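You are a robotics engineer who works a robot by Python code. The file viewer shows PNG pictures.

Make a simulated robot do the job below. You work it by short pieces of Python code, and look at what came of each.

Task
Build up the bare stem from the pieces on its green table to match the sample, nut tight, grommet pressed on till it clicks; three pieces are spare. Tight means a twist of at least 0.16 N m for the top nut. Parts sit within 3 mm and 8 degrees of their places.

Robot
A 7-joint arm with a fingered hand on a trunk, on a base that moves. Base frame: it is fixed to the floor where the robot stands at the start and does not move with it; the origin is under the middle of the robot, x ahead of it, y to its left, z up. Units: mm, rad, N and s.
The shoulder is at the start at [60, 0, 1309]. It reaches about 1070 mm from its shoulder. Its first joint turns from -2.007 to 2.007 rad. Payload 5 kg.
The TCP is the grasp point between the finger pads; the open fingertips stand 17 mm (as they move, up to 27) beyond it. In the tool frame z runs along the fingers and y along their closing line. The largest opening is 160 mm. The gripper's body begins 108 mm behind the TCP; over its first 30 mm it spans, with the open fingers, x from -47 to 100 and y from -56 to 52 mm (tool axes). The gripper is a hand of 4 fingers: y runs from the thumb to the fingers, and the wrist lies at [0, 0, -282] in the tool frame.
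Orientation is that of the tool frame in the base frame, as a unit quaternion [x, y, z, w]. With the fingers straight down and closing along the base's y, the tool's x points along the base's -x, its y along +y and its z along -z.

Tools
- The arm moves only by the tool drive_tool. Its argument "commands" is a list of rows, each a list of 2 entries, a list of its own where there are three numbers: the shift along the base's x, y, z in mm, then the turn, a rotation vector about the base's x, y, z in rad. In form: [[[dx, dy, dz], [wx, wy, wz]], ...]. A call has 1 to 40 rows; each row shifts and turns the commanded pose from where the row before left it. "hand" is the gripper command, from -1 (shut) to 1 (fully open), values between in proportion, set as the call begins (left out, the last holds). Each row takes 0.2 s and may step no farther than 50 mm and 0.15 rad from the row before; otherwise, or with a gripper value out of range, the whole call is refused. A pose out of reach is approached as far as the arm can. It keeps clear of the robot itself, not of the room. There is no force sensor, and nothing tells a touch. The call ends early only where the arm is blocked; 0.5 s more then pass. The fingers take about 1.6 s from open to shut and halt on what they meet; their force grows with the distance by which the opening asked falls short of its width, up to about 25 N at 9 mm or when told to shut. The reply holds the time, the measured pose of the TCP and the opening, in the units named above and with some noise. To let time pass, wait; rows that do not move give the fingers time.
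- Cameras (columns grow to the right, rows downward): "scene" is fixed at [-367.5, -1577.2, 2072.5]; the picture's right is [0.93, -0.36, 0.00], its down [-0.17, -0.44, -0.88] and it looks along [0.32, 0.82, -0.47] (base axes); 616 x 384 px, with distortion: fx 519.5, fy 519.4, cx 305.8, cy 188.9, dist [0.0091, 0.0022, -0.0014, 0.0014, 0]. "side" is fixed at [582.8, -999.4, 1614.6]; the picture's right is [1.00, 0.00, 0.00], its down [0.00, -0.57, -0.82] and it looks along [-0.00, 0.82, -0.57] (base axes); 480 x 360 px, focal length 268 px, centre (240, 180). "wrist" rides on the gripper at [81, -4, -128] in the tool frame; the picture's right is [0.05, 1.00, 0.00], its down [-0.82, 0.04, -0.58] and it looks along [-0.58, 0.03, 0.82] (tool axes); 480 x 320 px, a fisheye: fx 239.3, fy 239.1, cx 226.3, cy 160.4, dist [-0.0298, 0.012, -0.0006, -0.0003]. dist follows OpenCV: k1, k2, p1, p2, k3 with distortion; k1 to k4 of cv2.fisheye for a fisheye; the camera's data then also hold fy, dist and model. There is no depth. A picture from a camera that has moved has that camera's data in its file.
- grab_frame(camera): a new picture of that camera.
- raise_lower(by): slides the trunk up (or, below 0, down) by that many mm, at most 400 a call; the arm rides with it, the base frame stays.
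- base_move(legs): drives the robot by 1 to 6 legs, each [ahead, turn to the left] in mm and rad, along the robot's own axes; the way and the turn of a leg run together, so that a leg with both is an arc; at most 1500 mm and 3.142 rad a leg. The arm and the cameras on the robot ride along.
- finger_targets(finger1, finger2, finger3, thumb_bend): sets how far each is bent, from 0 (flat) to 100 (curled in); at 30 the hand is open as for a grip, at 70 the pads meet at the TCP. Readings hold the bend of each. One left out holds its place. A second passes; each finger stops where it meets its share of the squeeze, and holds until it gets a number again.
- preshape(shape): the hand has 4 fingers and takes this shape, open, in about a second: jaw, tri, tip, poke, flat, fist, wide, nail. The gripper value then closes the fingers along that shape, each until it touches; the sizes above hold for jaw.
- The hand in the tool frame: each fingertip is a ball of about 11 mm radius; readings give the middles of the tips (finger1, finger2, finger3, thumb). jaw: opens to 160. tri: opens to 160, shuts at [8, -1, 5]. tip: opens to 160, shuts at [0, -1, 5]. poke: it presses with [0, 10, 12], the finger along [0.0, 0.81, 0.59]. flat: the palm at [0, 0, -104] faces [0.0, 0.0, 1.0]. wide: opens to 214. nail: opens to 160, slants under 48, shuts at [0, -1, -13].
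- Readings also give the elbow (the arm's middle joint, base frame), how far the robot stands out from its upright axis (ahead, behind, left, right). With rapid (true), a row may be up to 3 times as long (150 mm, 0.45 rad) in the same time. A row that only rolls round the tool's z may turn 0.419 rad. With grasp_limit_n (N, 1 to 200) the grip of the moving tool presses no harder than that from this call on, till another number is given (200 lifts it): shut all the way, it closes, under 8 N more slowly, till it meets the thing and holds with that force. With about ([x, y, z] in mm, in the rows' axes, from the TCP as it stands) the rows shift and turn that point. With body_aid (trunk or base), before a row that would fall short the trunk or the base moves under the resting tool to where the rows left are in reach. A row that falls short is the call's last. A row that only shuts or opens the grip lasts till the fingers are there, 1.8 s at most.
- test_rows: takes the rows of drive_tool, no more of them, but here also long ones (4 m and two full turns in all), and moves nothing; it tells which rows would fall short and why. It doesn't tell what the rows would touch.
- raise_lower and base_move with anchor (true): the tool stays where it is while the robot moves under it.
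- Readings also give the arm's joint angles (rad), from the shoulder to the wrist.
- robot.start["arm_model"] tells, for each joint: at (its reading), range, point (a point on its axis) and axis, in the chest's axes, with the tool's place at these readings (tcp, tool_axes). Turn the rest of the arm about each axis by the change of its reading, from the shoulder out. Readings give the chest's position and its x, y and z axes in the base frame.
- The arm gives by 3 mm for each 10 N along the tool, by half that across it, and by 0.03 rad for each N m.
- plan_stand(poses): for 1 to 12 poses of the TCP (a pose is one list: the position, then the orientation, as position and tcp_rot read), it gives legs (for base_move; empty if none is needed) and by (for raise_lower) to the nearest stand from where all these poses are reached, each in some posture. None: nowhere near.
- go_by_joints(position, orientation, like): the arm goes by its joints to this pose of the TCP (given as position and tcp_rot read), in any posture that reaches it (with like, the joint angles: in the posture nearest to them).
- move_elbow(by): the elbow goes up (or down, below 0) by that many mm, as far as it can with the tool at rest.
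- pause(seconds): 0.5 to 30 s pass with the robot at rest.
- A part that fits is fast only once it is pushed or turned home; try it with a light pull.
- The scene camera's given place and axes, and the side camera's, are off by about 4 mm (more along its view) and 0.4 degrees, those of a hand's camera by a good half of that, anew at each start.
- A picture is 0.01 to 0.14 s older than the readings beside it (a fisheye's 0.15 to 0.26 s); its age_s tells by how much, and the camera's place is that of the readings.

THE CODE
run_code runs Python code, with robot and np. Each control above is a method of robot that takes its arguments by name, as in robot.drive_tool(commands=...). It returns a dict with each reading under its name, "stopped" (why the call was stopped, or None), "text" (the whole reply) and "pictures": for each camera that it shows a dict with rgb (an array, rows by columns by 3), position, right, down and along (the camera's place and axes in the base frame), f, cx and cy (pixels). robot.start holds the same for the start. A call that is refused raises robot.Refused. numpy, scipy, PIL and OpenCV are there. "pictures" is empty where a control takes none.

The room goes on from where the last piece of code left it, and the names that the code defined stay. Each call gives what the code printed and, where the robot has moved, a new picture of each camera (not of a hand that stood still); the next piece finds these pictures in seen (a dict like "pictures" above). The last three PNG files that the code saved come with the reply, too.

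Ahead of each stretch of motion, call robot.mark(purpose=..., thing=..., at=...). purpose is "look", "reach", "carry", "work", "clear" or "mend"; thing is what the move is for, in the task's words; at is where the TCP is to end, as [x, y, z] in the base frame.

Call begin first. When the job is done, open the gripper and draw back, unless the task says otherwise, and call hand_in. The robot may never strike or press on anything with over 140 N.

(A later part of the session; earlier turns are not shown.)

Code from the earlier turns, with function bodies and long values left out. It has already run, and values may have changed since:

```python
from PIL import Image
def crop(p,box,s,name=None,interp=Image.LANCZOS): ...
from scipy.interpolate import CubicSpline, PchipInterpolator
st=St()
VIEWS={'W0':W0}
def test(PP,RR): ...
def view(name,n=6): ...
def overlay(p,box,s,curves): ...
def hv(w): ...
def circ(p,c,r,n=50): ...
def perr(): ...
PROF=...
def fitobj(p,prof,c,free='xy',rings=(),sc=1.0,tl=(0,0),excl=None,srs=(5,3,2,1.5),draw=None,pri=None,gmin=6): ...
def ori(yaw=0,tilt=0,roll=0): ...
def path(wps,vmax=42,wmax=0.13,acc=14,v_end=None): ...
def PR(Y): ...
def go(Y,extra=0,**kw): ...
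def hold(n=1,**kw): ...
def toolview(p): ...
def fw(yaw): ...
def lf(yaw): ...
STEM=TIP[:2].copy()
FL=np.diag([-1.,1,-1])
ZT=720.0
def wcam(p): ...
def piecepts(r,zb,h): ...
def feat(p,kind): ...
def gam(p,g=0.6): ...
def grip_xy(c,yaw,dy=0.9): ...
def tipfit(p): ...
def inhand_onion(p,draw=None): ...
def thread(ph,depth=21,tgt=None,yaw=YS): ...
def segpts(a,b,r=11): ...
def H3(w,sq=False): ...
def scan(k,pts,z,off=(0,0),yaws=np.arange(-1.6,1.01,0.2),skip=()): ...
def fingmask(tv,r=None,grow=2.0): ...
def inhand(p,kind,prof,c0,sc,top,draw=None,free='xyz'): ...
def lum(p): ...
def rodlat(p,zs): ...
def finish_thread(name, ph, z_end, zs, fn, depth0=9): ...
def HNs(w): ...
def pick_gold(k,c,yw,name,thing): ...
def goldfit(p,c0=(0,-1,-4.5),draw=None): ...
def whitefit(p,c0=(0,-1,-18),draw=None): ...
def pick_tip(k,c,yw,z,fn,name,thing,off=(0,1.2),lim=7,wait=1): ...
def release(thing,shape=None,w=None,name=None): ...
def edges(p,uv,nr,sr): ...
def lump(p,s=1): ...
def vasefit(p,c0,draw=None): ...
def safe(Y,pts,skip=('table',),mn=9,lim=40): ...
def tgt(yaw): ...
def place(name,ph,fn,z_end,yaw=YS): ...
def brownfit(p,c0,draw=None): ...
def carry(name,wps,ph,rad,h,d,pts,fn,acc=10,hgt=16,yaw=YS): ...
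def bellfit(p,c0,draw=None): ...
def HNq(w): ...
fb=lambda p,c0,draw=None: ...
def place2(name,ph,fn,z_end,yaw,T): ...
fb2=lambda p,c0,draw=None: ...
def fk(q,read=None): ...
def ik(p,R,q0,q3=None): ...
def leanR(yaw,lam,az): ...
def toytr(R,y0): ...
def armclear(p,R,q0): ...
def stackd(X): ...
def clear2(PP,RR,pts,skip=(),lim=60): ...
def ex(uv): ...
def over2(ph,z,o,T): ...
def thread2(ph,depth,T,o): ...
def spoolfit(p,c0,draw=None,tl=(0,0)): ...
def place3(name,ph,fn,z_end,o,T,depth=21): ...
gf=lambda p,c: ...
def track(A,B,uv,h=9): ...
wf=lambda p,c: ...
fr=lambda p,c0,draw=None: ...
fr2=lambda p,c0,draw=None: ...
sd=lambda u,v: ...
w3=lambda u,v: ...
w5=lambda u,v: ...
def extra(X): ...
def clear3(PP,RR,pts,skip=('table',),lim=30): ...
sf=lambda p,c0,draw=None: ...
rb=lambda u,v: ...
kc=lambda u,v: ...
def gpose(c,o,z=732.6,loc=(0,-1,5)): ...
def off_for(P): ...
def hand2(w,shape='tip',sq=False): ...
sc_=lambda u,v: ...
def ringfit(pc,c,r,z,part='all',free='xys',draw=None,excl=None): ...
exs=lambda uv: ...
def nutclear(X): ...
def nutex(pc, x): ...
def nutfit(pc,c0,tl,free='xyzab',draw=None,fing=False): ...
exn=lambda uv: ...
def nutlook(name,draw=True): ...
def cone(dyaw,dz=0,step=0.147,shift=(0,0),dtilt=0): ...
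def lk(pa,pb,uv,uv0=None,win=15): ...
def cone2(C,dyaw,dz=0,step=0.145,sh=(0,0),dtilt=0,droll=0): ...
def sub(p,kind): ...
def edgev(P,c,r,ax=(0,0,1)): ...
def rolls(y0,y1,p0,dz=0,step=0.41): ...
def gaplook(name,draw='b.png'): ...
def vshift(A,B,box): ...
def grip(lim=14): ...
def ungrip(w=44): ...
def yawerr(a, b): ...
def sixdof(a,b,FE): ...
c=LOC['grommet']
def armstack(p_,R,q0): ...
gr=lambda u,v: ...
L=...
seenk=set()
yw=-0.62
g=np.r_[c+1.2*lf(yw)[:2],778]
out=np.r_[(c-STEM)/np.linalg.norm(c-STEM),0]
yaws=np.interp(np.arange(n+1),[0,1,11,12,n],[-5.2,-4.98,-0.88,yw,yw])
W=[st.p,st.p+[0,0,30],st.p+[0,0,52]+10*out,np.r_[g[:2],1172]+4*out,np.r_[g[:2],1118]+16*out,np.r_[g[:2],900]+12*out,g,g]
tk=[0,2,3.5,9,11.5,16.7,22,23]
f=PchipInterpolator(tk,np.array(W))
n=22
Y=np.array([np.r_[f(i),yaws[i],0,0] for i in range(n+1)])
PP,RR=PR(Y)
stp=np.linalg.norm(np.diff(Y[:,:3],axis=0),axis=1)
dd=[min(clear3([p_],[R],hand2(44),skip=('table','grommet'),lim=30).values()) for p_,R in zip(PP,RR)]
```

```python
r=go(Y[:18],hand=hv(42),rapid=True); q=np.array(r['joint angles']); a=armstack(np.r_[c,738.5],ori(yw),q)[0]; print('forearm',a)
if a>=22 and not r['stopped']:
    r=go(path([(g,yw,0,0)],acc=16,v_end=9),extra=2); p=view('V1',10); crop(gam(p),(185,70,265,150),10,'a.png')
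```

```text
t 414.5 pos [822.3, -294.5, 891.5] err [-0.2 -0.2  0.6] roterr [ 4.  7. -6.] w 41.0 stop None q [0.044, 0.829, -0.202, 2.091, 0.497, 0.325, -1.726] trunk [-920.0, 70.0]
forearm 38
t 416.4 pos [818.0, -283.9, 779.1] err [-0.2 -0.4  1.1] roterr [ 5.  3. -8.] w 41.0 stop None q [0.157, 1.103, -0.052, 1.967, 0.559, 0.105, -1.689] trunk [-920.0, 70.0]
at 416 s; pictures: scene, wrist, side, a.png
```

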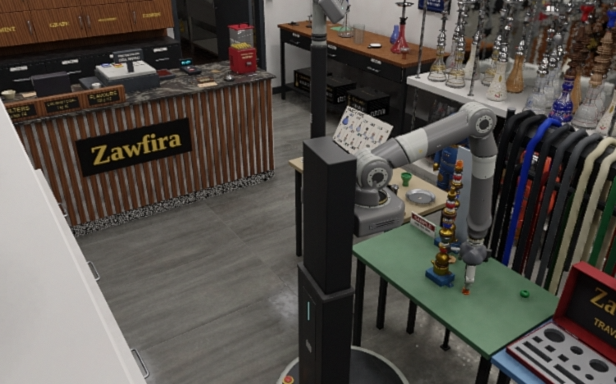

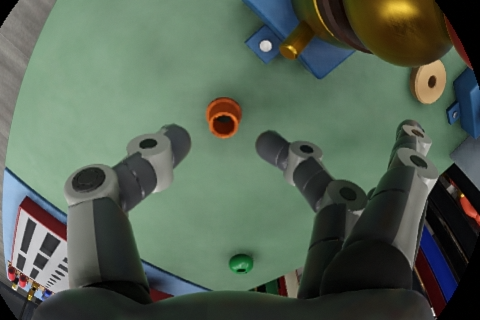

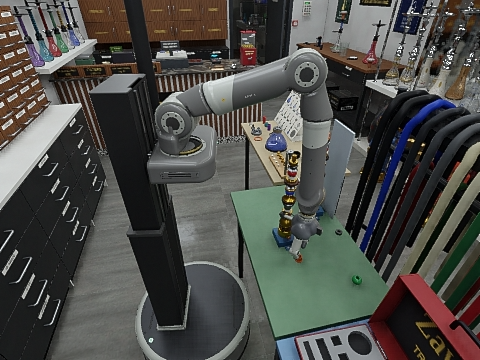

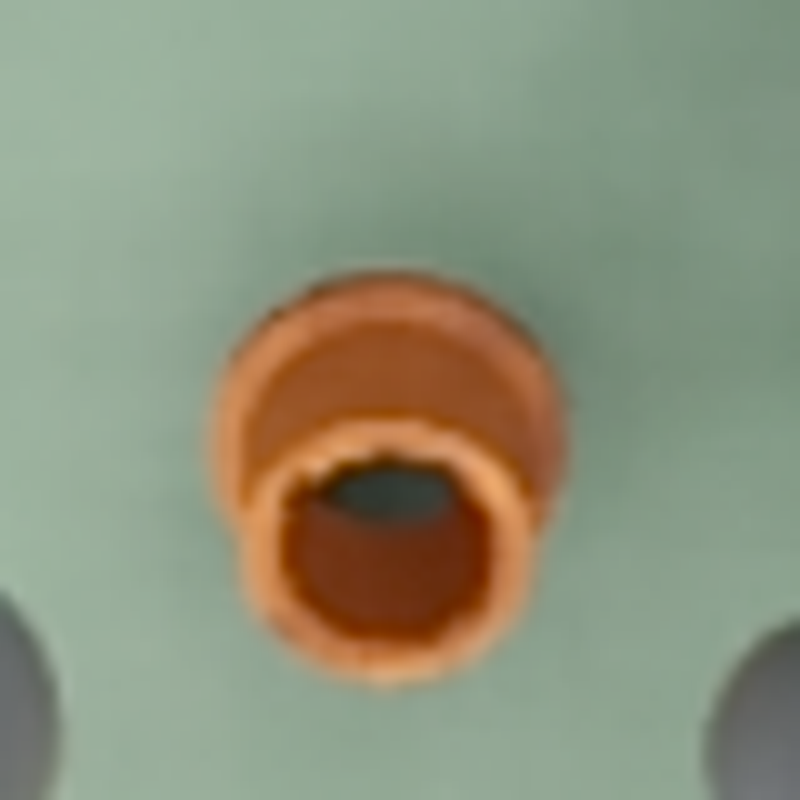

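```python
v1=wcam(VIEWS['V1']); l1=wcam(VIEWS['L1'])
for nm,pc in (('V1',v1),('L1',l1)):
    f_=fitobj(pc,None,np.r_[c,ZT],'xys',[(15,2,'near')],srs=(3,2,1.5)); print(nm,'flange',f_[0][:2],f_[0][5]*15,f_[1])
    f_=fitobj(pc,None,np.r_[c,ZT],'xy',[(15,2,'near')],srs=(3,2,1.5)); print(nm,'flange r15',f_[0][:2],f_[1])
    for H_ in (22,24,26):
        a=fitobj(pc,None,np.r_[c,ZT],'xys',[(11.2,H_,'all')],srs=(2,1.5)); b=fitobj(pc,None,np.r_[c,ZT],'xys',[(8.3,H_,'all')],srs=(2,1.5)); print('  ',H_,a[0][:2],round(a[0][5]*11.2,2),a[1],b[0][:2],round(b[0][5]*8.3,2),b[1])
PROF['grom']=[(14.3,0),(15,0.8),(15,2.8),(12.7,5),(11.2,24)]
for nm,pc in (('V1',v1),('L1',l1)): print(nm,fitobj(feat(pc,'red'),PROF['grom'],np.r_[c,ZT],'xys',draw='a.png' if nm=='V1' else None))
```

```text
V1 flange [ 816.834 -283.908] 14.274120055054304 0.09
V1 flange r15 [ 817.631 -284.113] 0.11
   22 [ 818.638 -284.705] 11.33 0.1 [ 818.483 -284.413] 8.52 0.19
   24 [ 817.796 -284.129] 11.21 0.09 [ 817.628 -283.853] 8.41 0.19
   26 [ 816.958 -283.556] 11.09 0.11 [ 816.799 -283.281] 8.32 0.19
L1 flange [ 817.446 -284.507] 15.11789826414474 0.06
L1 flange r15 [ 817.3  -284.42] 0.11
   22 [ 817.562 -284.496] 11.32 0.09 [ 817.346 -284.41 ] 8.49 0.13
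   24 [ 817.126 -284.373] 11.17 0.11 [ 816.925 -284.275] 8.38 0.13
   26 [ 816.689 -284.234] 11.02 0.1 [ 816.491 -284.151] 8.26 0.14
V1 (array([ 818.084, -284.387,  720.   ,    0.   ,    0.   ,    0.993]), 0.11, 74)
L1 (array([ 817.315, -284.416,  720.   ,    0.   ,    0.   ,    1.012]), 0.14, 85)
at 416 s; pictures: a.png
```

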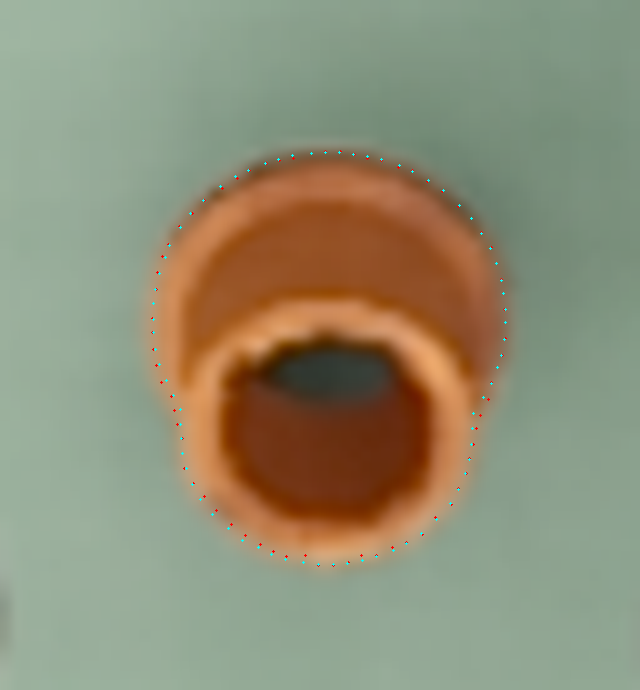

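```python
GG=[(11.2,24,'all'),(8.4,24,'all'),(15,2,'near')]
def gromfit(p,c0,draw=None,tl=(0,0)):
    tv=toolview(p); a,e,n=fitobj(tv,None,c0,'xyz',GG,srs=(3,2,1.5),tl=tl); b,e2,_=fitobj(tv,None,a[:3],'xyzab',GG,srs=(2,1.5),tl=tl,draw=draw)
    print('grommet',a[:3],e,'with lean',b[:5],e2); return a[:3]
c=np.array([817.6,-284.1])
ph=pick_tip('grommet',c,yw,738.0,gromfit,'V2','grommet',off=(0,1.2),lim=9,wait=1); print(ph)
```

```text
t 417.8 pos [818.7, -283.9, 739.1] err [ 0.4 -0.8  1.1] roterr [ 2. -1. -6.] w 41.5 stop None q [0.178, 1.206, -0.028, 1.892, 0.553, 0.063, -1.676] trunk [-920.0, 70.0]
grommet [ -1.184  -2.324 -20.193] 0.27 with lean [ -1.684  -2.274 -19.307   0.003  -0.007] 0.22
t 418.5 pos [818.3, -283.8, 739.1] err [ 0.  -0.7  1.1] roterr [ 3.  1. -6.] w 25.9 stop None q [0.178, 1.204, -0.028, 1.892, 0.555, 0.063, -1.674] trunk [-920.0, 70.0]
[[30.0, 125.7, -14.9], [0.0, 23.7, 6.9], [-29.7, 125.3, -14.8], [0.3, -27.2, 4.5]]
t 419.2 pos [818.4, -283.9, 739.1] err [ 0.1 -0.8  1.1] roterr [ 3.  1. -6.] w 19.0 stop None q [0.176, 1.206, -0.03, 1.892, 0.555, 0.065, -1.674] trunk [-920.0, 70.0]
[[29.9, 119.5, -9.7], [-0.4, 18.4, 5.7], [-30.5, 120.4, -9.2], [0.8, -23.4, 4.2]]
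t 420.9 pos [818.4, -284.1, 779.2] err [ 0.1 -1.   1.2] roterr [ 3.  1. -6.] w 19.3 stop None q [0.157, 1.103, -0.051, 1.962, 0.532, 0.106, -1.665] trunk [-920.0, 70.0]
[[29.8, 97.5, 2.7], [-0.4, 18.4, 5.7], [-30.0, 96.2, 3.5], [0.4, -23.5, 3.9]]
grommet [ -0.502  -2.114 -18.941] 0.19 with lean [ -0.289  -2.143 -19.612  -0.002   0.005] 0.23
[ -0.502  -2.114 -18.941]
at 421 s; pictures: scene, wrist, side, a.png
```

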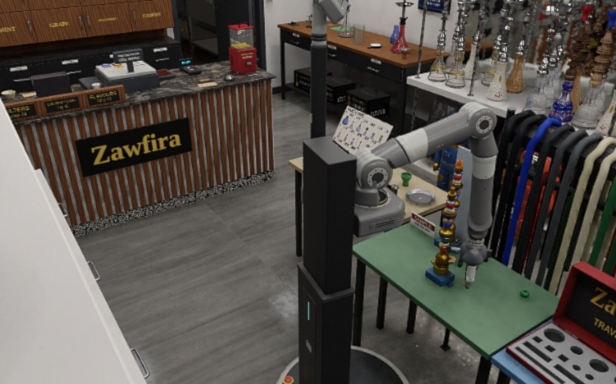

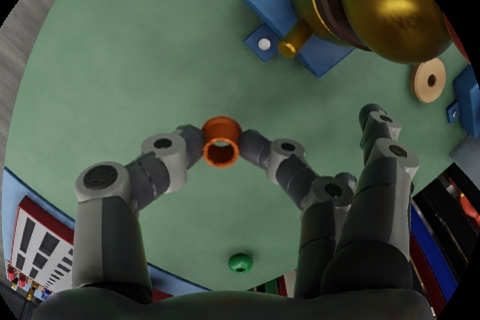

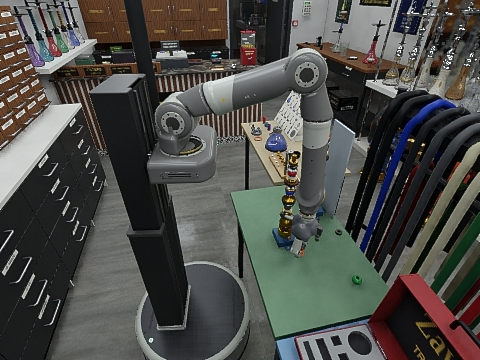

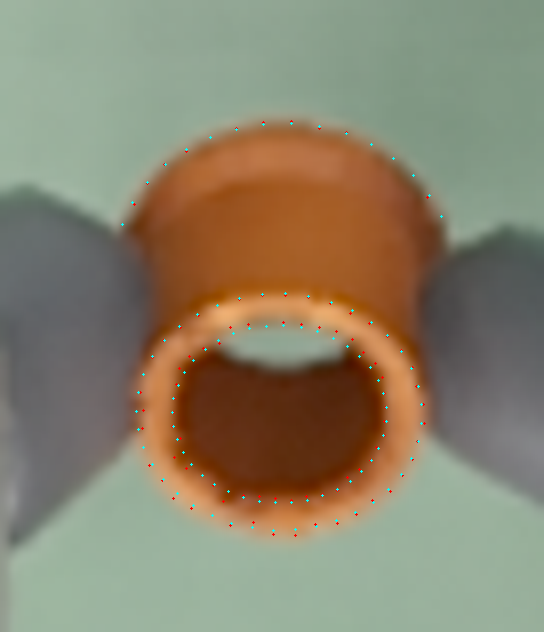

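```python
ph=np.array([-0.45,-2.1,-19.1]); o=(yw,0,0); T=np.array([771.2,-171.0,1146.5])
robot.mark(purpose="carry",thing="grommet",at=[772,-169,1160])
e=over2(ph,1146.5+15,o,T)+13*fw(yw)
Y=path([(np.r_[g[:2],900]+10*out,*o),(np.r_[g[:2],1100]+2*out,*o),([800,-220,1177],*o),(e,*o)],vmax=42,acc=10)
PP,RR=PR(Y); H=np.vstack([hand2(19,'tip',True),piecepts(15,ph[2],24)]); dd=[min(clear3([p_],[R],H,lim=30).values()) for p_,R in zip(PP,RR)]; print(dd)
def spig(p):
    pc=wcam(p); a=fitobj(pc,None,T,'xy',[(6.6,0,'all'),(3.3,0,'all')],srs=(3,2,1.5)); b=fitobj(pc,None,np.r_[T[:2],1106.5],'xy',[(15.5,14.9,'near')],srs=(3,2,1.5)); print('spigot',a[0][:3],a[1],'nut rim',b[0][:2],b[1]); return a[0][:3]
if min(dd)>=11 and test(PP,RR):
    r=go(Y,extra=3); p=view('V3',12); x2=gromfit(p,ph); ts=spig(p)
    Image.fromarray(overlay(gam(p),(170,60,280,180),7,[(circ(wcam(p),T,6.6),(255,0,0)),(circ(wcam(p),ts,6.6),(0,255,255))])).save('a.png')
```

```text
[24, 23, 24, 25, 31, 29, 29, 38, 39, 47, 52, 50, 56, 35, 17, 14, 14]
16 rows: every row is in reach
t 424.8 pos [783.6, -178.1, 1182.3] err [ 0.2 -1.   1.7] roterr [ 3.  1. -6.] w 19.0 stop None q [-0.506, 0.096, -0.476, 2.206, -0.202, 0.995, -1.175] trunk [-920.0, 70.0]
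grommet [ -0.782  -1.973 -18.157] 0.21 with lean [ -0.679  -2.045 -18.143  -0.003  -0.006] 0.23
spigot [ 770.738 -170.323 1146.5  ] 0.4 nut rim [ 770.201 -171.023] 0.29
at 425 s; pictures: scene, wrist, side, a.png
```

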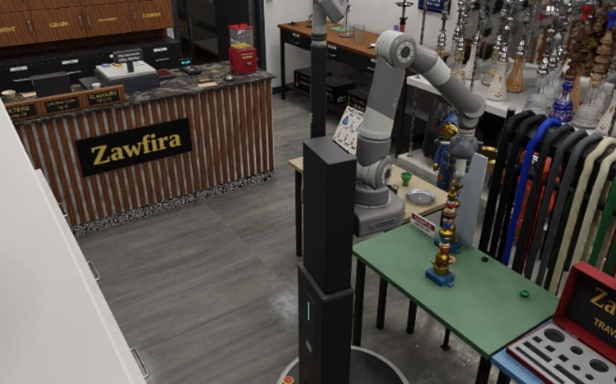

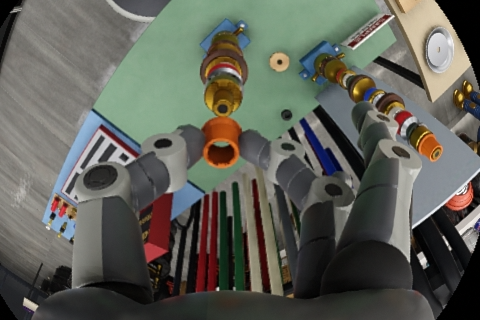

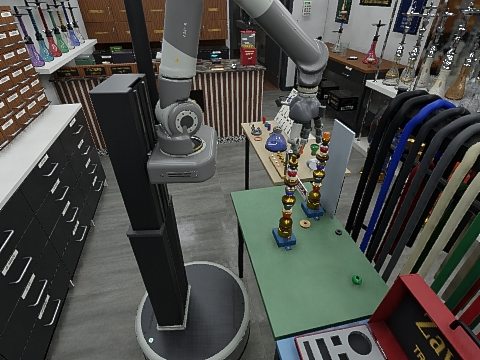

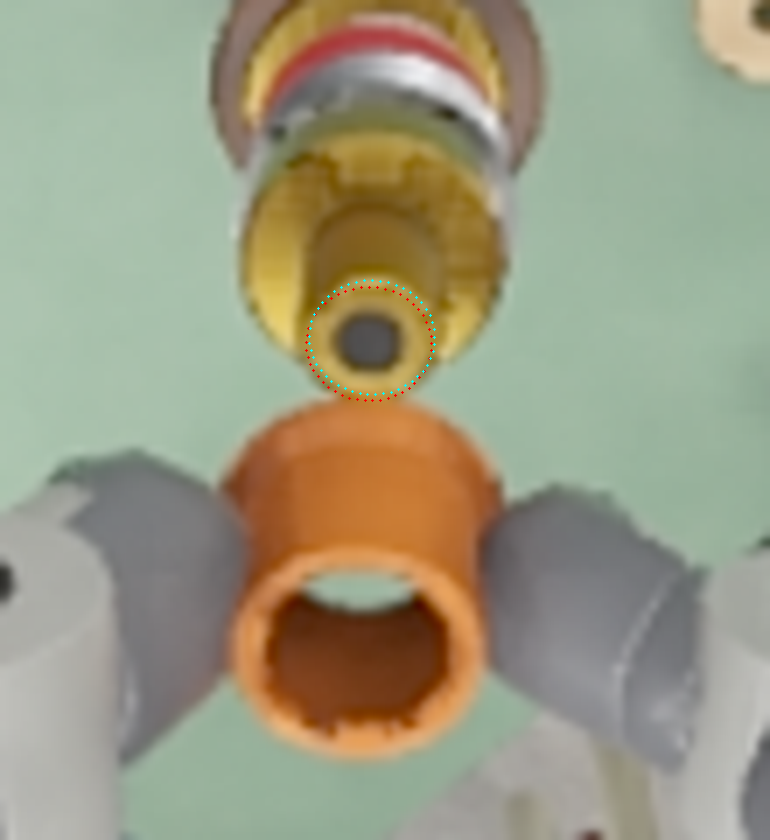

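```python
import inspect
print(st.yaw,st.tilt,st.roll, T, st.r['position'], st.r.get('opening'))
p=view('V3b',8)
Image.fromarray(np.uint8(np.clip(p['rgb'],0,255))).resize((1440,960),Image.BICUBIC).save('a.png')
s=spig(p)
print(GG)
g=gromfit(p,np.array(ph))
print(perr())
```

```text
-0.62 0.0 0.0 [ 771.2 -171.  1146.5] [783.6, -178.1, 1182.3] None
spigot [ 770.77  -170.319 1146.5  ] 0.44 nut rim [ 770.162 -171.005] 0.26
[(11.2, 24, 'all'), (8.4, 24, 'all'), (15, 2, 'near')]
grommet [ -0.719  -1.968 -18.298] 0.24 with lean [ -0.673  -2.061 -18.115  -0.004  -0.006] 0.23
[ 0.233 -0.994  1.7  ]
at 425 s; pictures: a.png
```

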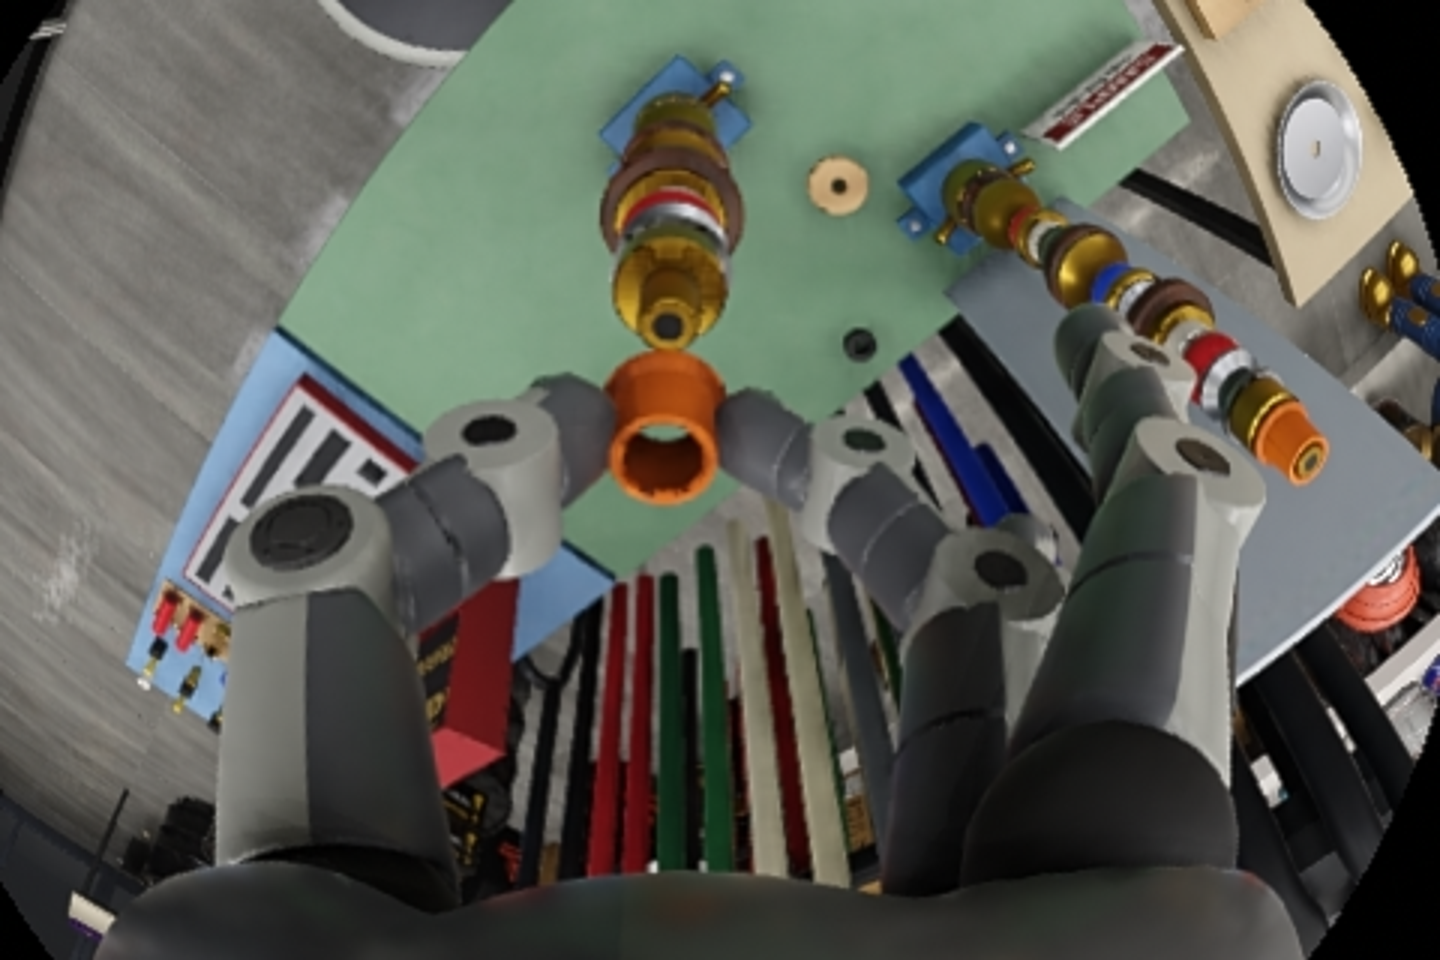

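```python
ph=np.array([-0.6,-2.0,-18.6]); o=(-0.62,0,0); T=np.array([771.0,-170.5,1146.5])
P1=over2(ph,1156,o,T); P2=over2(ph,1148.5,o,T)
print(P1,P2)
robot.mark(purpose="carry",thing="grommet",at=over2(ph,1122.5,o,T).round().tolist())
Y=path([(P1+np.r_[1.2,-0.7,0],*o),(P2,*o)],vmax=8,acc=4,v_end=2)
print(np.round(Y,2))
r=go(Y,extra=2)
p=view('V4',8); print(perr())
pc=wcam(p)
g=gromfit(p,ph)
b=fitobj(pc,None,np.r_[T[:2],1106.5],'xy',[(15.5,14.9,'near')],srs=(3,2,1.5)); print(b[0][:2],b[1])
print('grommet world', np.array(r['position'])+ori(*o).apply(FL@g))
crop(p['rgb'],(160,60,290,190),8).save('a.png')
```

```text
[ 772.65  -169.221 1174.6  ] [ 772.65  -169.221 1167.1  ]
[[ 783.37 -177.11 1180.6    -0.62    0.      0.  ]
 [ 781.88 -175.96 1180.37   -0.62    0.      0.  ]
 [ 777.82 -172.83 1178.84   -0.62    0.      0.  ]
 [ 774.02 -170.03 1175.     -0.62    0.      0.  ]
 [ 772.92 -169.38 1170.76   -0.62    0.      0.  ]
 [ 772.67 -169.23 1168.07   -0.62    0.      0.  ]
 [ 772.65 -169.22 1167.1    -0.62    0.      0.  ]]
t 426.5 pos [772.2, -171.0, 1168.5] err [-0.5 -1.8  1.4] roterr [ 3.  1. -6.] w 19.0 stop None q [-0.518, 0.094, -0.464, 2.25, -0.188, 0.944, -1.138] trunk [-920.0, 70.0]
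[-0.45  -1.779  1.4  ]
grommet [ -0.864  -1.972 -18.078] 0.28 with lean [ -0.789  -2.069 -18.133  -0.004  -0.001] 0.27
[ 770.72  -169.635] 0.2
grommet world [ 770.351 -172.103 1150.422]
at 427 s; pictures: scene, wrist, side, a.png
```

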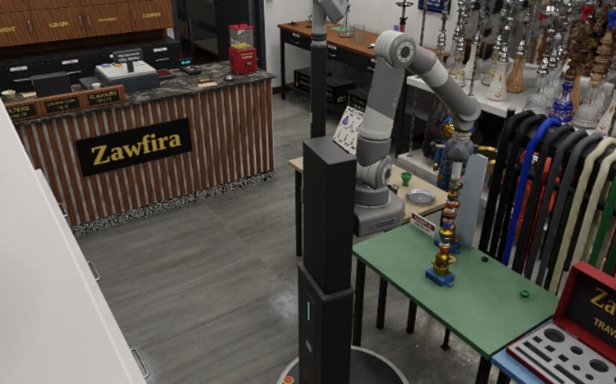

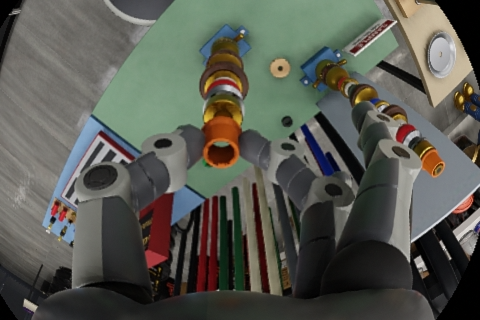

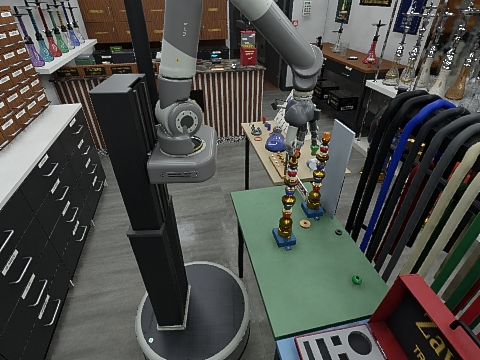

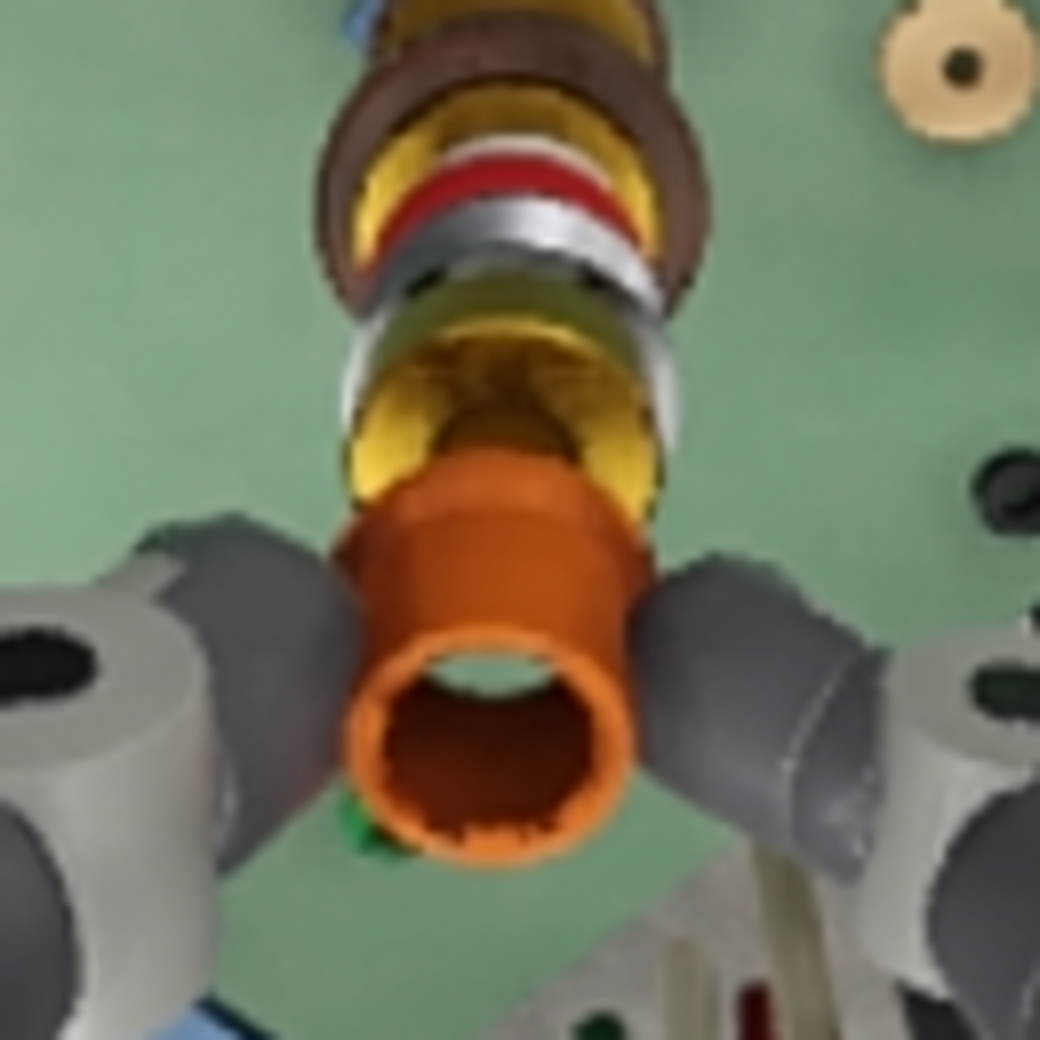

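```python
tv=toolview(p)
z0=1106.5-st.r['position'][2]
for dz in (-1,0,1):
    b=fitobj(tv,None,np.r_[-1,-1,z0+dz],'xy',[(15.5,14.9,'near')],srs=(3,2,1.5)); print(dz,b[0][:3],b[1],b[2])
print(p['position'], st.r['position'], st.r.get('tcp_rot'))
p3=VIEWS['V3b']; tv3=toolview(p3)
a=fitobj(tv3,None,np.r_[-14,-1,1146.5-1182.3],'xy',[(6.6,0,'all'),(3.3,0,'all')],srs=(3,2,1.5)); print(a[0][:3],a[1])
b=fitobj(tv3,None,np.r_[-14,-1,1106.5-1182.3],'xy',[(15.5,14.9,'near')],srs=(3,2,1.5)); print(b[0][:3],b[1])
```

```text
-1 [ -0.327  -1.095 -63.   ] 0.14 16
0 [ -0.722  -1.173 -62.   ] 0.16 16
1 [ -1.139  -1.31  -61.   ] 0.14 16
[ 705.5 -126.3 1297.7] [772.2, -171.0, 1168.5] [0.308, 0.951, 0.001, -0.001]
[-13.428  -1.807 -35.8  ] 0.48
[-13.898  -2.587 -75.8  ] 0.25
at 427 s; pictures: none, as the robot has not moved
```

```python
P0=st.p.copy()
d=ori(*o).apply(FL@np.array([0.1,0.9,0.]))
PA=P0+d
Y=path([(np.r_[PA[:2],1164.5],*o),(np.r_[PA[:2],1145.0],*o)],vmax=5,acc=2.0,v_end=2)
print(np.round(Y[:,:3],2))
r=go(Y,extra=2)
p=view('V5',8)
g=gromfit(p,np.array([-0.8,-2,-18.1]))
print('grommet bottom z', r['position'][2]+g[2])
crop(p['rgb'],(160,60,290,190),8).save('a.png')
```

```text
[[ 772.65 -169.22 1167.1 ]
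 [ 772.94 -168.9  1166.13]
 [ 773.25 -168.55 1163.24]
 [ 773.25 -168.55 1158.59]
 [ 773.25 -168.55 1153.69]
 [ 773.25 -168.55 1149.04]
 [ 773.25 -168.55 1146.06]
 [ 773.25 -168.55 1145.  ]]
t 428.4 pos [772.3, -168.7, 1146.4] err [-1.  -0.2  1.4] roterr [ 3.  1. -6.] w 18.1 stop None q [-0.506, 0.14, -0.456, 2.271, -0.134, 0.873, -1.145] trunk [-920.0, 70.0]
grommet [ -1.264  -1.439 -17.408] 0.28 with lean [ -1.45   -2.019 -17.281  -0.026   0.005] 0.24
grommet bottom z 1128.9921160579881
at 428 s; pictures: scene, wrist, side, a.png
```

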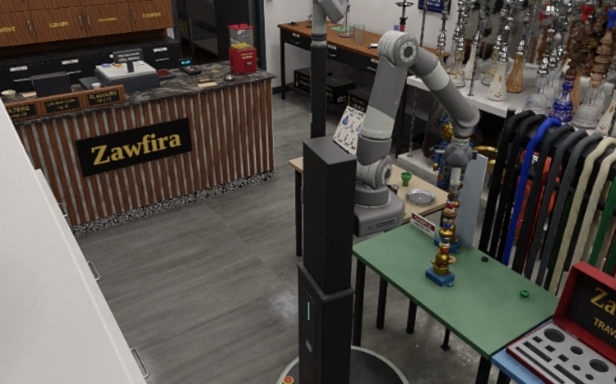

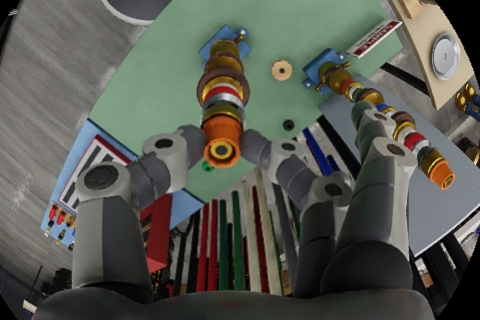

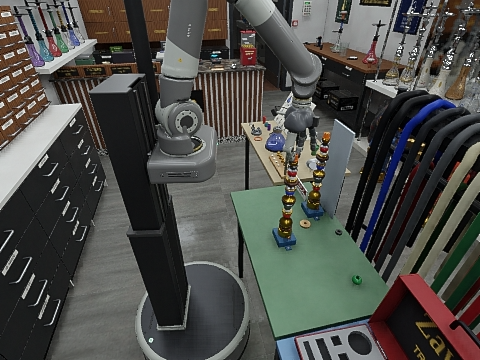

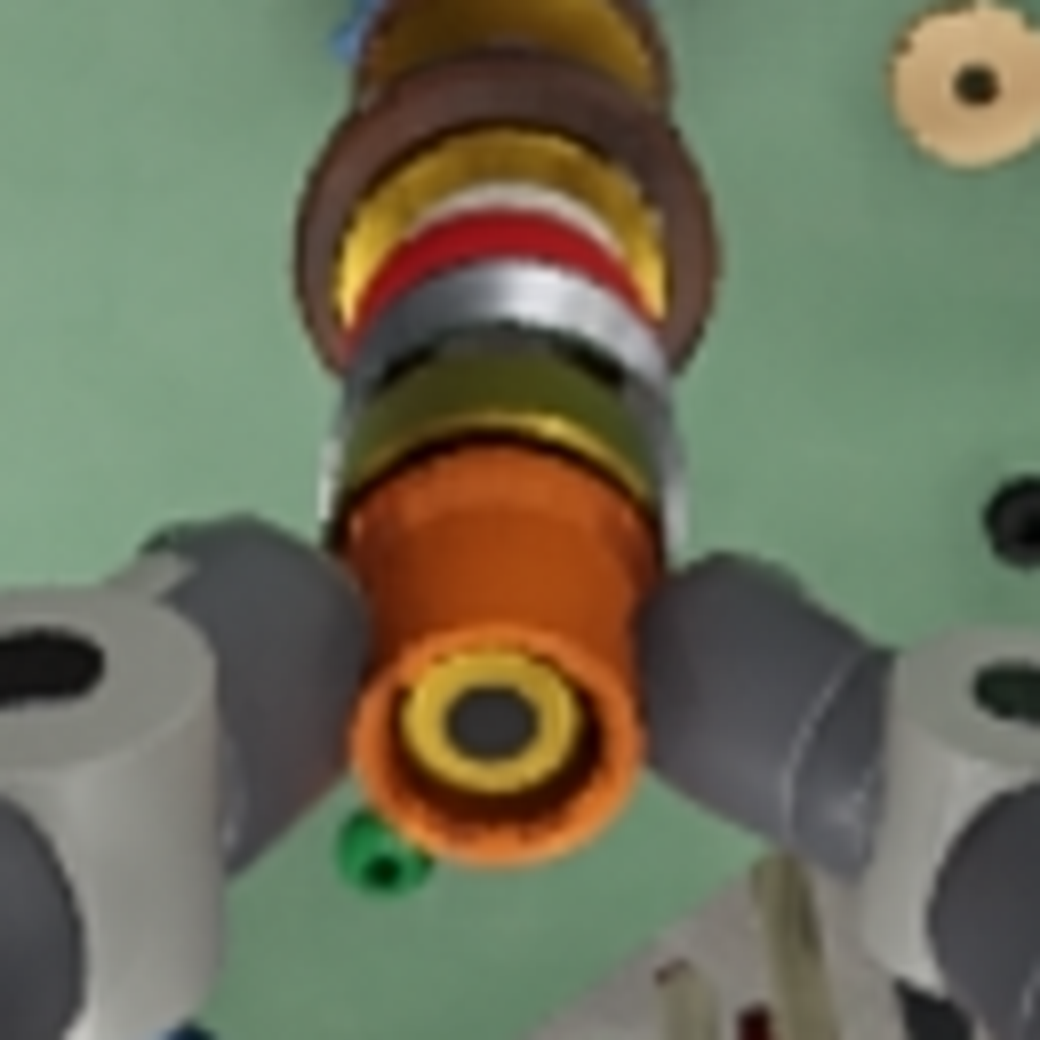

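```python
robot.mark(purpose="work",thing="grommet",at=[773,-169,1139])
r=hold(2,hand=-1,grasp_limit_n=25)
p=view('V6',6); g6=gromfit(p,g); print('bottom',r['position'][2]+g6[2])
P0=st.p.copy()
Y=path([(np.r_[P0[:2],1133.0],*o)],vmax=2.5,acc=1.5,v_end=1.5)
print(np.round(Y[:,2],2))
r=go(Y,extra=3)
p=view('V7',8)
g=gromfit(p,g6+np.r_[0,0,1.5])
print('grommet bottom z', r['position'][2]+g[2])
crop(p['rgb'],(160,60,290,190),8).save('a.png')
```

```text
t 429.2 pos [772.2, -168.8, 1146.1] err [-1.1 -0.3  1.1] roterr [ 3.  1. -6.] w 18.5 stop None q [-0.506, 0.14, -0.456, 2.271, -0.133, 0.871, -1.147] trunk [-920.0, 70.0]
grommet [ -1.454  -1.153 -16.987] 0.34 with lean [ -1.069  -1.929 -17.429  -0.037  -0.004] 0.28
bottom 1129.112845279686
[1145.   1144.32 1142.42 1140.14 1137.86 1135.58 1133.68 1133.  ]
t 431.3 pos [772.3, -169.6, 1140.5] err [-1.  -1.1  7.5] roterr [11. -6. -6.] w 19.0 stop None q [-0.553, 0.154, -0.513, 2.278, -0.093, 0.846, -1.173] trunk [-920.0, 70.0]
grommet [ -1.827  -1.385 -15.555] 0.27 with lean [ -1.693  -1.822 -15.729  -0.02    0.002] 0.27
grommet bottom z 1124.9449445969708
at 431 s; pictures: scene, wrist, side, a.png
```

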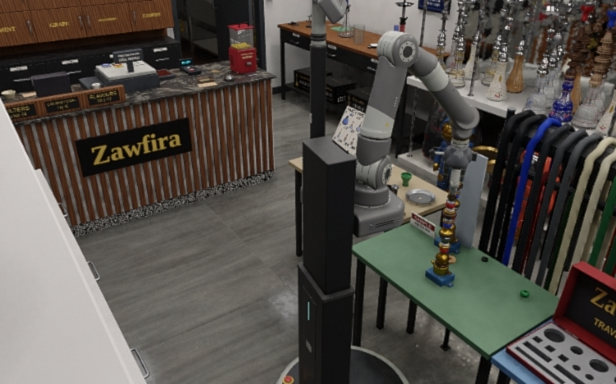

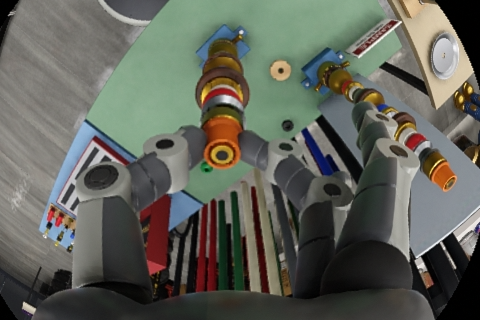

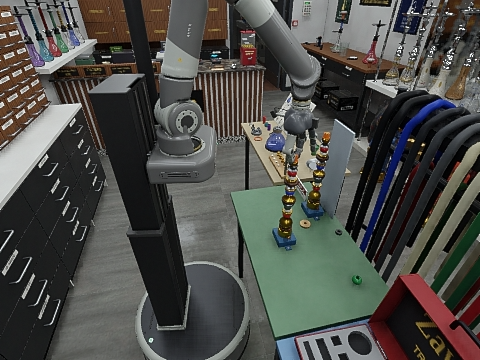

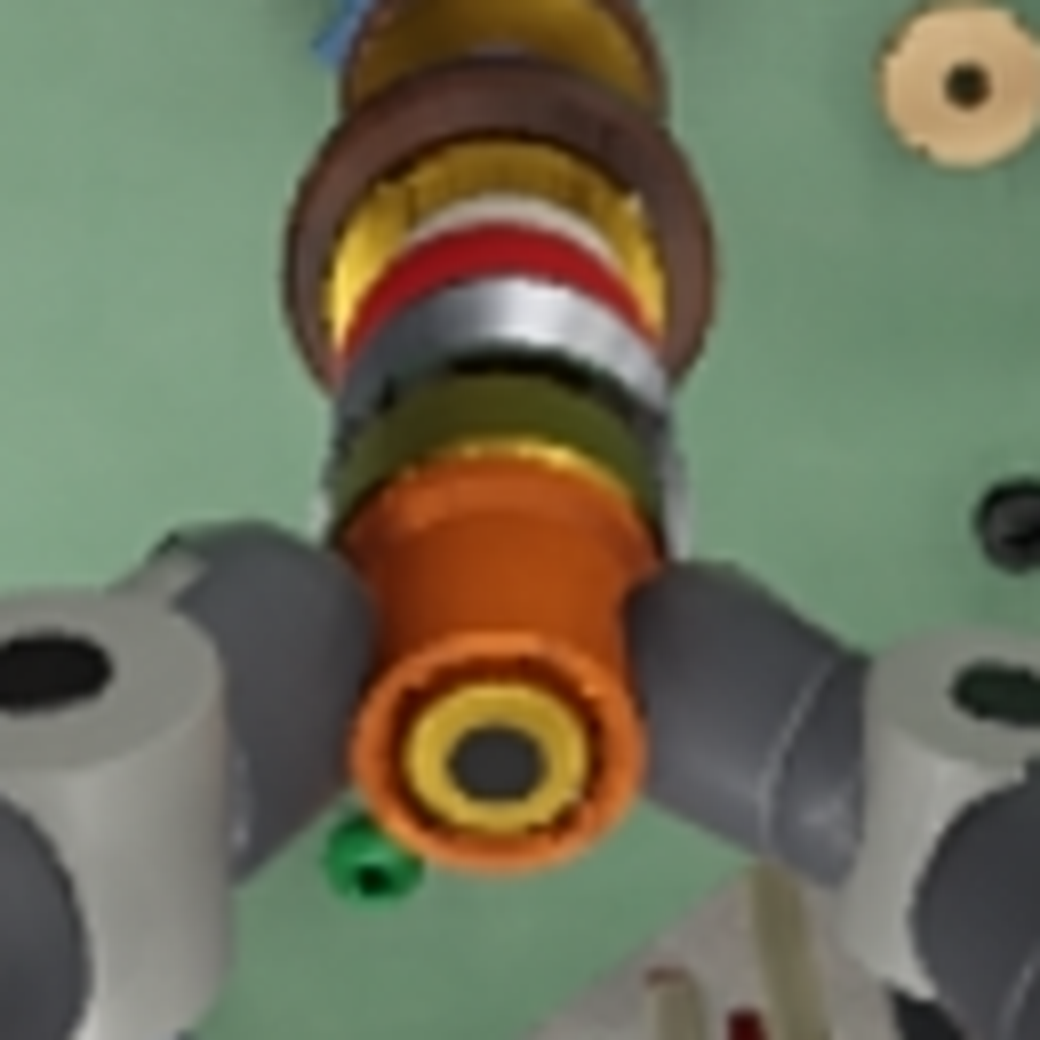

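```python
p=view('V7b',16)
a=crop(p['rgb'],(195,105,255,175),12); b=crop(p['rgb'],(405,130,465,200),12)
im=Image.new('RGB',(1440,840)); im.paste(a,(0,0)); im.paste(b,(720,0)); im.save('a.png')
print(list(VIEWS.keys())[-40:])
```

```text
['R4c', 'R5', 'S1', 'S2', 'S3', 'T1', 'T2', 'T3', 'T4', 'T5', 'T6', 'T7', 'T8', 'T9', 'T10', 'U1', 'U2', 'U3', 'U4', 'U5', 'U6', 'U7', 'U8', 'U9', 'U10', 'U11', 'U12', 'U13', 'U14', 'U15', 'V1', 'V2a', 'V2b', 'V3', 'V3b', 'V4', 'V5', 'V6', 'V7', 'V7b']
at 431 s; pictures: a.png
```

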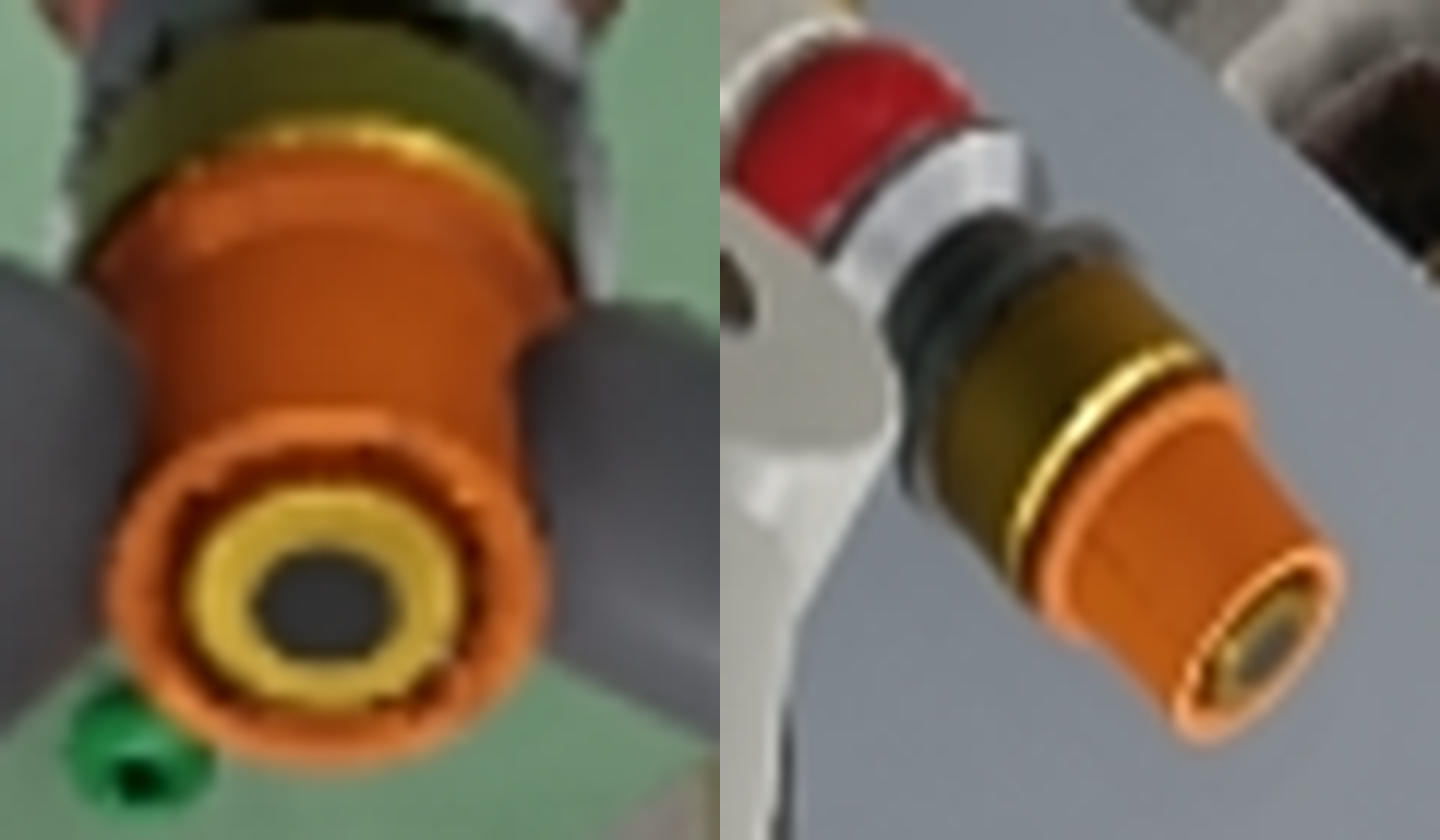

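```python
def relz(p,c):
    tv=toolview(p)
    a,e,_=fitobj(tv,None,c,'xyz',GG,srs=(2,1.5))
    a2,e1,_=fitobj(tv,None,a[:3],'xy',[(11.2,24,'all')],srs=(2,1.5))
    s,e2,_=fitobj(tv,None,a2[:3]+[0,0,24],'yz',[(6.6,0,'all')],srs=(4,3,2,1.5))
    h,e3,_=fitobj(tv,None,a2[:3]+[0,0,25],'yz',[(3.5,0,'all')],srs=(4,3,2,1.5))
    print('grommet',a[:3].round(2),'spigot-rim',round(s[2]-a2[2]-24,2),'rod-rim',round(h[2]-a2[2]-24,2),e,e1,e2,e3); return a[:3]
g=relz(VIEWS['V7b'],g)
P0=st.p.copy()
Y=path([(np.r_[P0[:2],1128.5],*o)],vmax=2,acc=1.5,v_end=1.5)
r=go(Y,extra=3)
p=view('V8',12); g=relz(p,g+[0,0,0.5]); print('bottom',r['position'][2]+g[2])
a=crop(VIEWS['V7b']['rgb'],(195,105,255,175),12); b=crop(p['rgb'],(195,105,255,175),12)
im=Image.new('RGB',(1440,840)); im.paste(a,(0,0)); im.paste(b,(720,0)); im.save('a.png')
```

```text
grommet [ -1.91  -1.39 -15.44] spigot-rim 0.03 rod-rim 0.86 0.31 0.12 0.25 0.32
t 432.8 pos [772.5, -169.3, 1140.1] err [-0.8 -0.8 11.6] roterr [12. -8. -8.] w 19.9 stop None q [-0.552, 0.155, -0.511, 2.278, -0.086, 0.841, -1.176] trunk [-920.0, 70.0]
grommet [ -2.33  -1.71 -14.42] spigot-rim 0.12 rod-rim 0.93 0.44 0.24 0.24 0.28
bottom 1125.6804111517843
at 433 s; pictures: scene, wrist, side, a.png
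```

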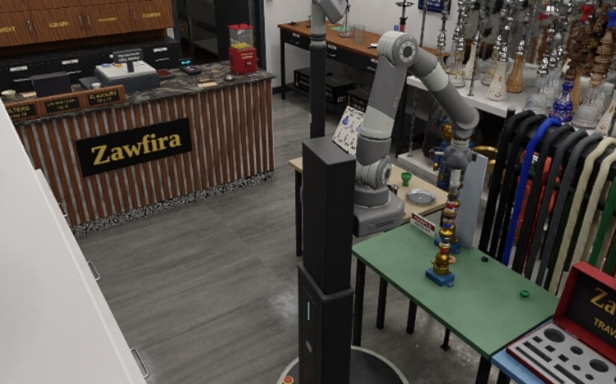

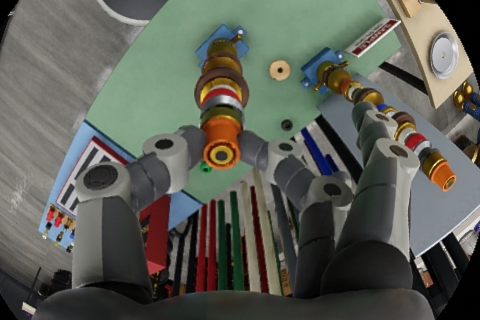

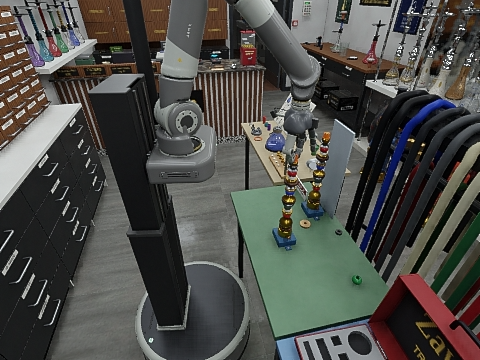

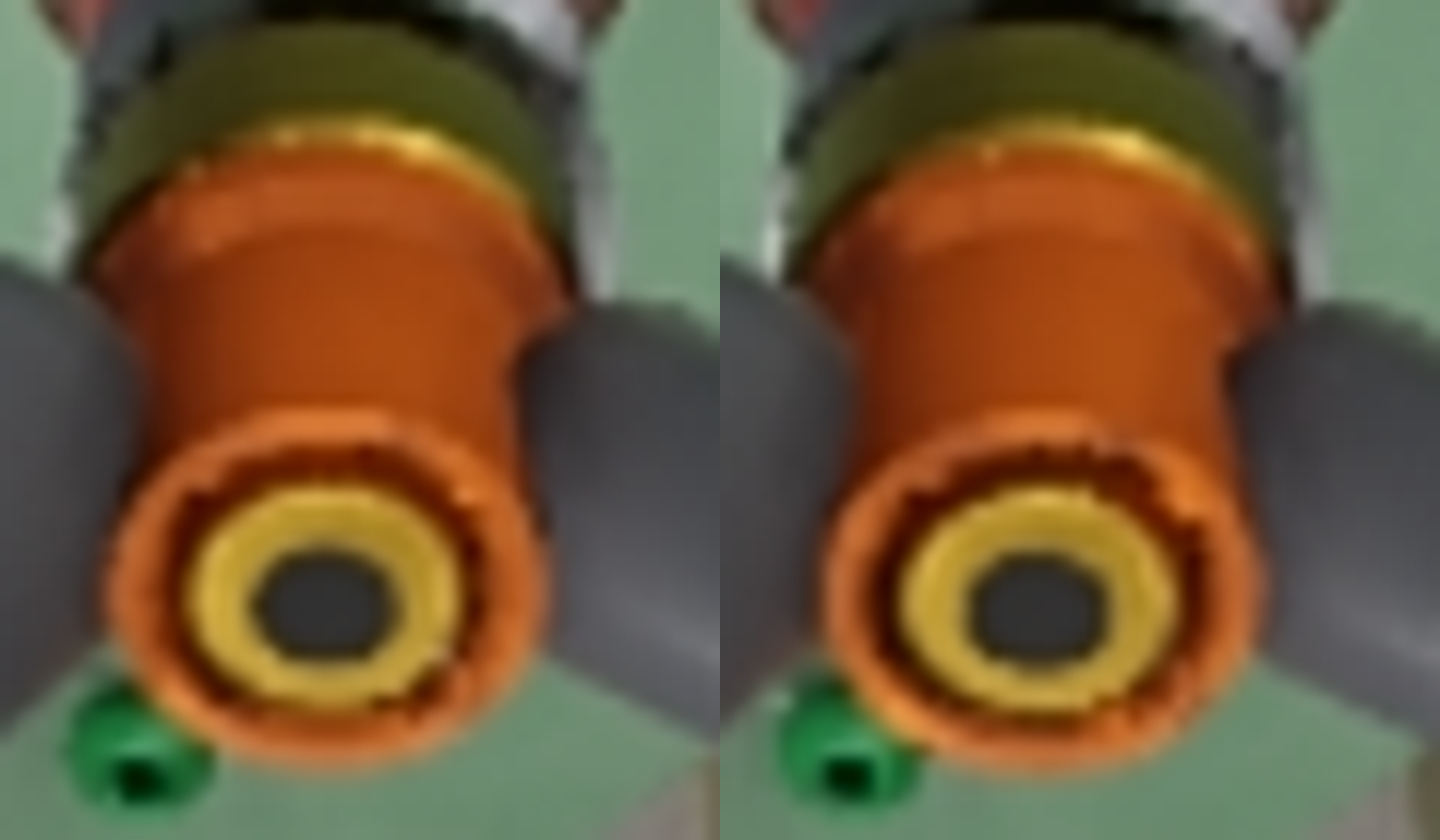

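```python
robot.mark(purpose="work",thing="grommet",at=[773,-169,1143])
P0=st.p.copy()
Y=path([(np.r_[P0[:2],1143.5],*o)],vmax=4,acc=2.5,v_end=1.0)
print(Y[:,2].round(1))
r=go(Y,extra=3)
p=view('V9',12); g=relz(p,g+[0.5,0,-2]); print('bottom',r['position'][2]+g[2])
a=crop(VIEWS['V8']['rgb'],(195,105,255,175),12); b=crop(p['rgb'],(195,105,255,175),12)
im=Image.new('RGB',(1440,840)); im.paste(a,(0,0)); im.paste(b,(720,0)); im.save('a.png')
```

```text
[1128.5 1129.6 1132.8 1136.5 1139.5 1141.7 1143.  1143.5]
t 434.9 pos [774.1, -169.5, 1144.5] err [ 0.8 -1.   1. ] roterr [ 2. -1. -8.] w 17.4 stop None q [-0.557, 0.147, -0.511, 2.271, -0.117, 0.869, -1.161] trunk [-920.0, 70.0]
grommet [ -1.64  -0.76 -16.71] spigot-rim -2.32 rod-rim -1.75 0.36 0.21 0.23 0.34
bottom 1127.7876753695332
at 435 s; pictures: scene, wrist, side, a.png
```

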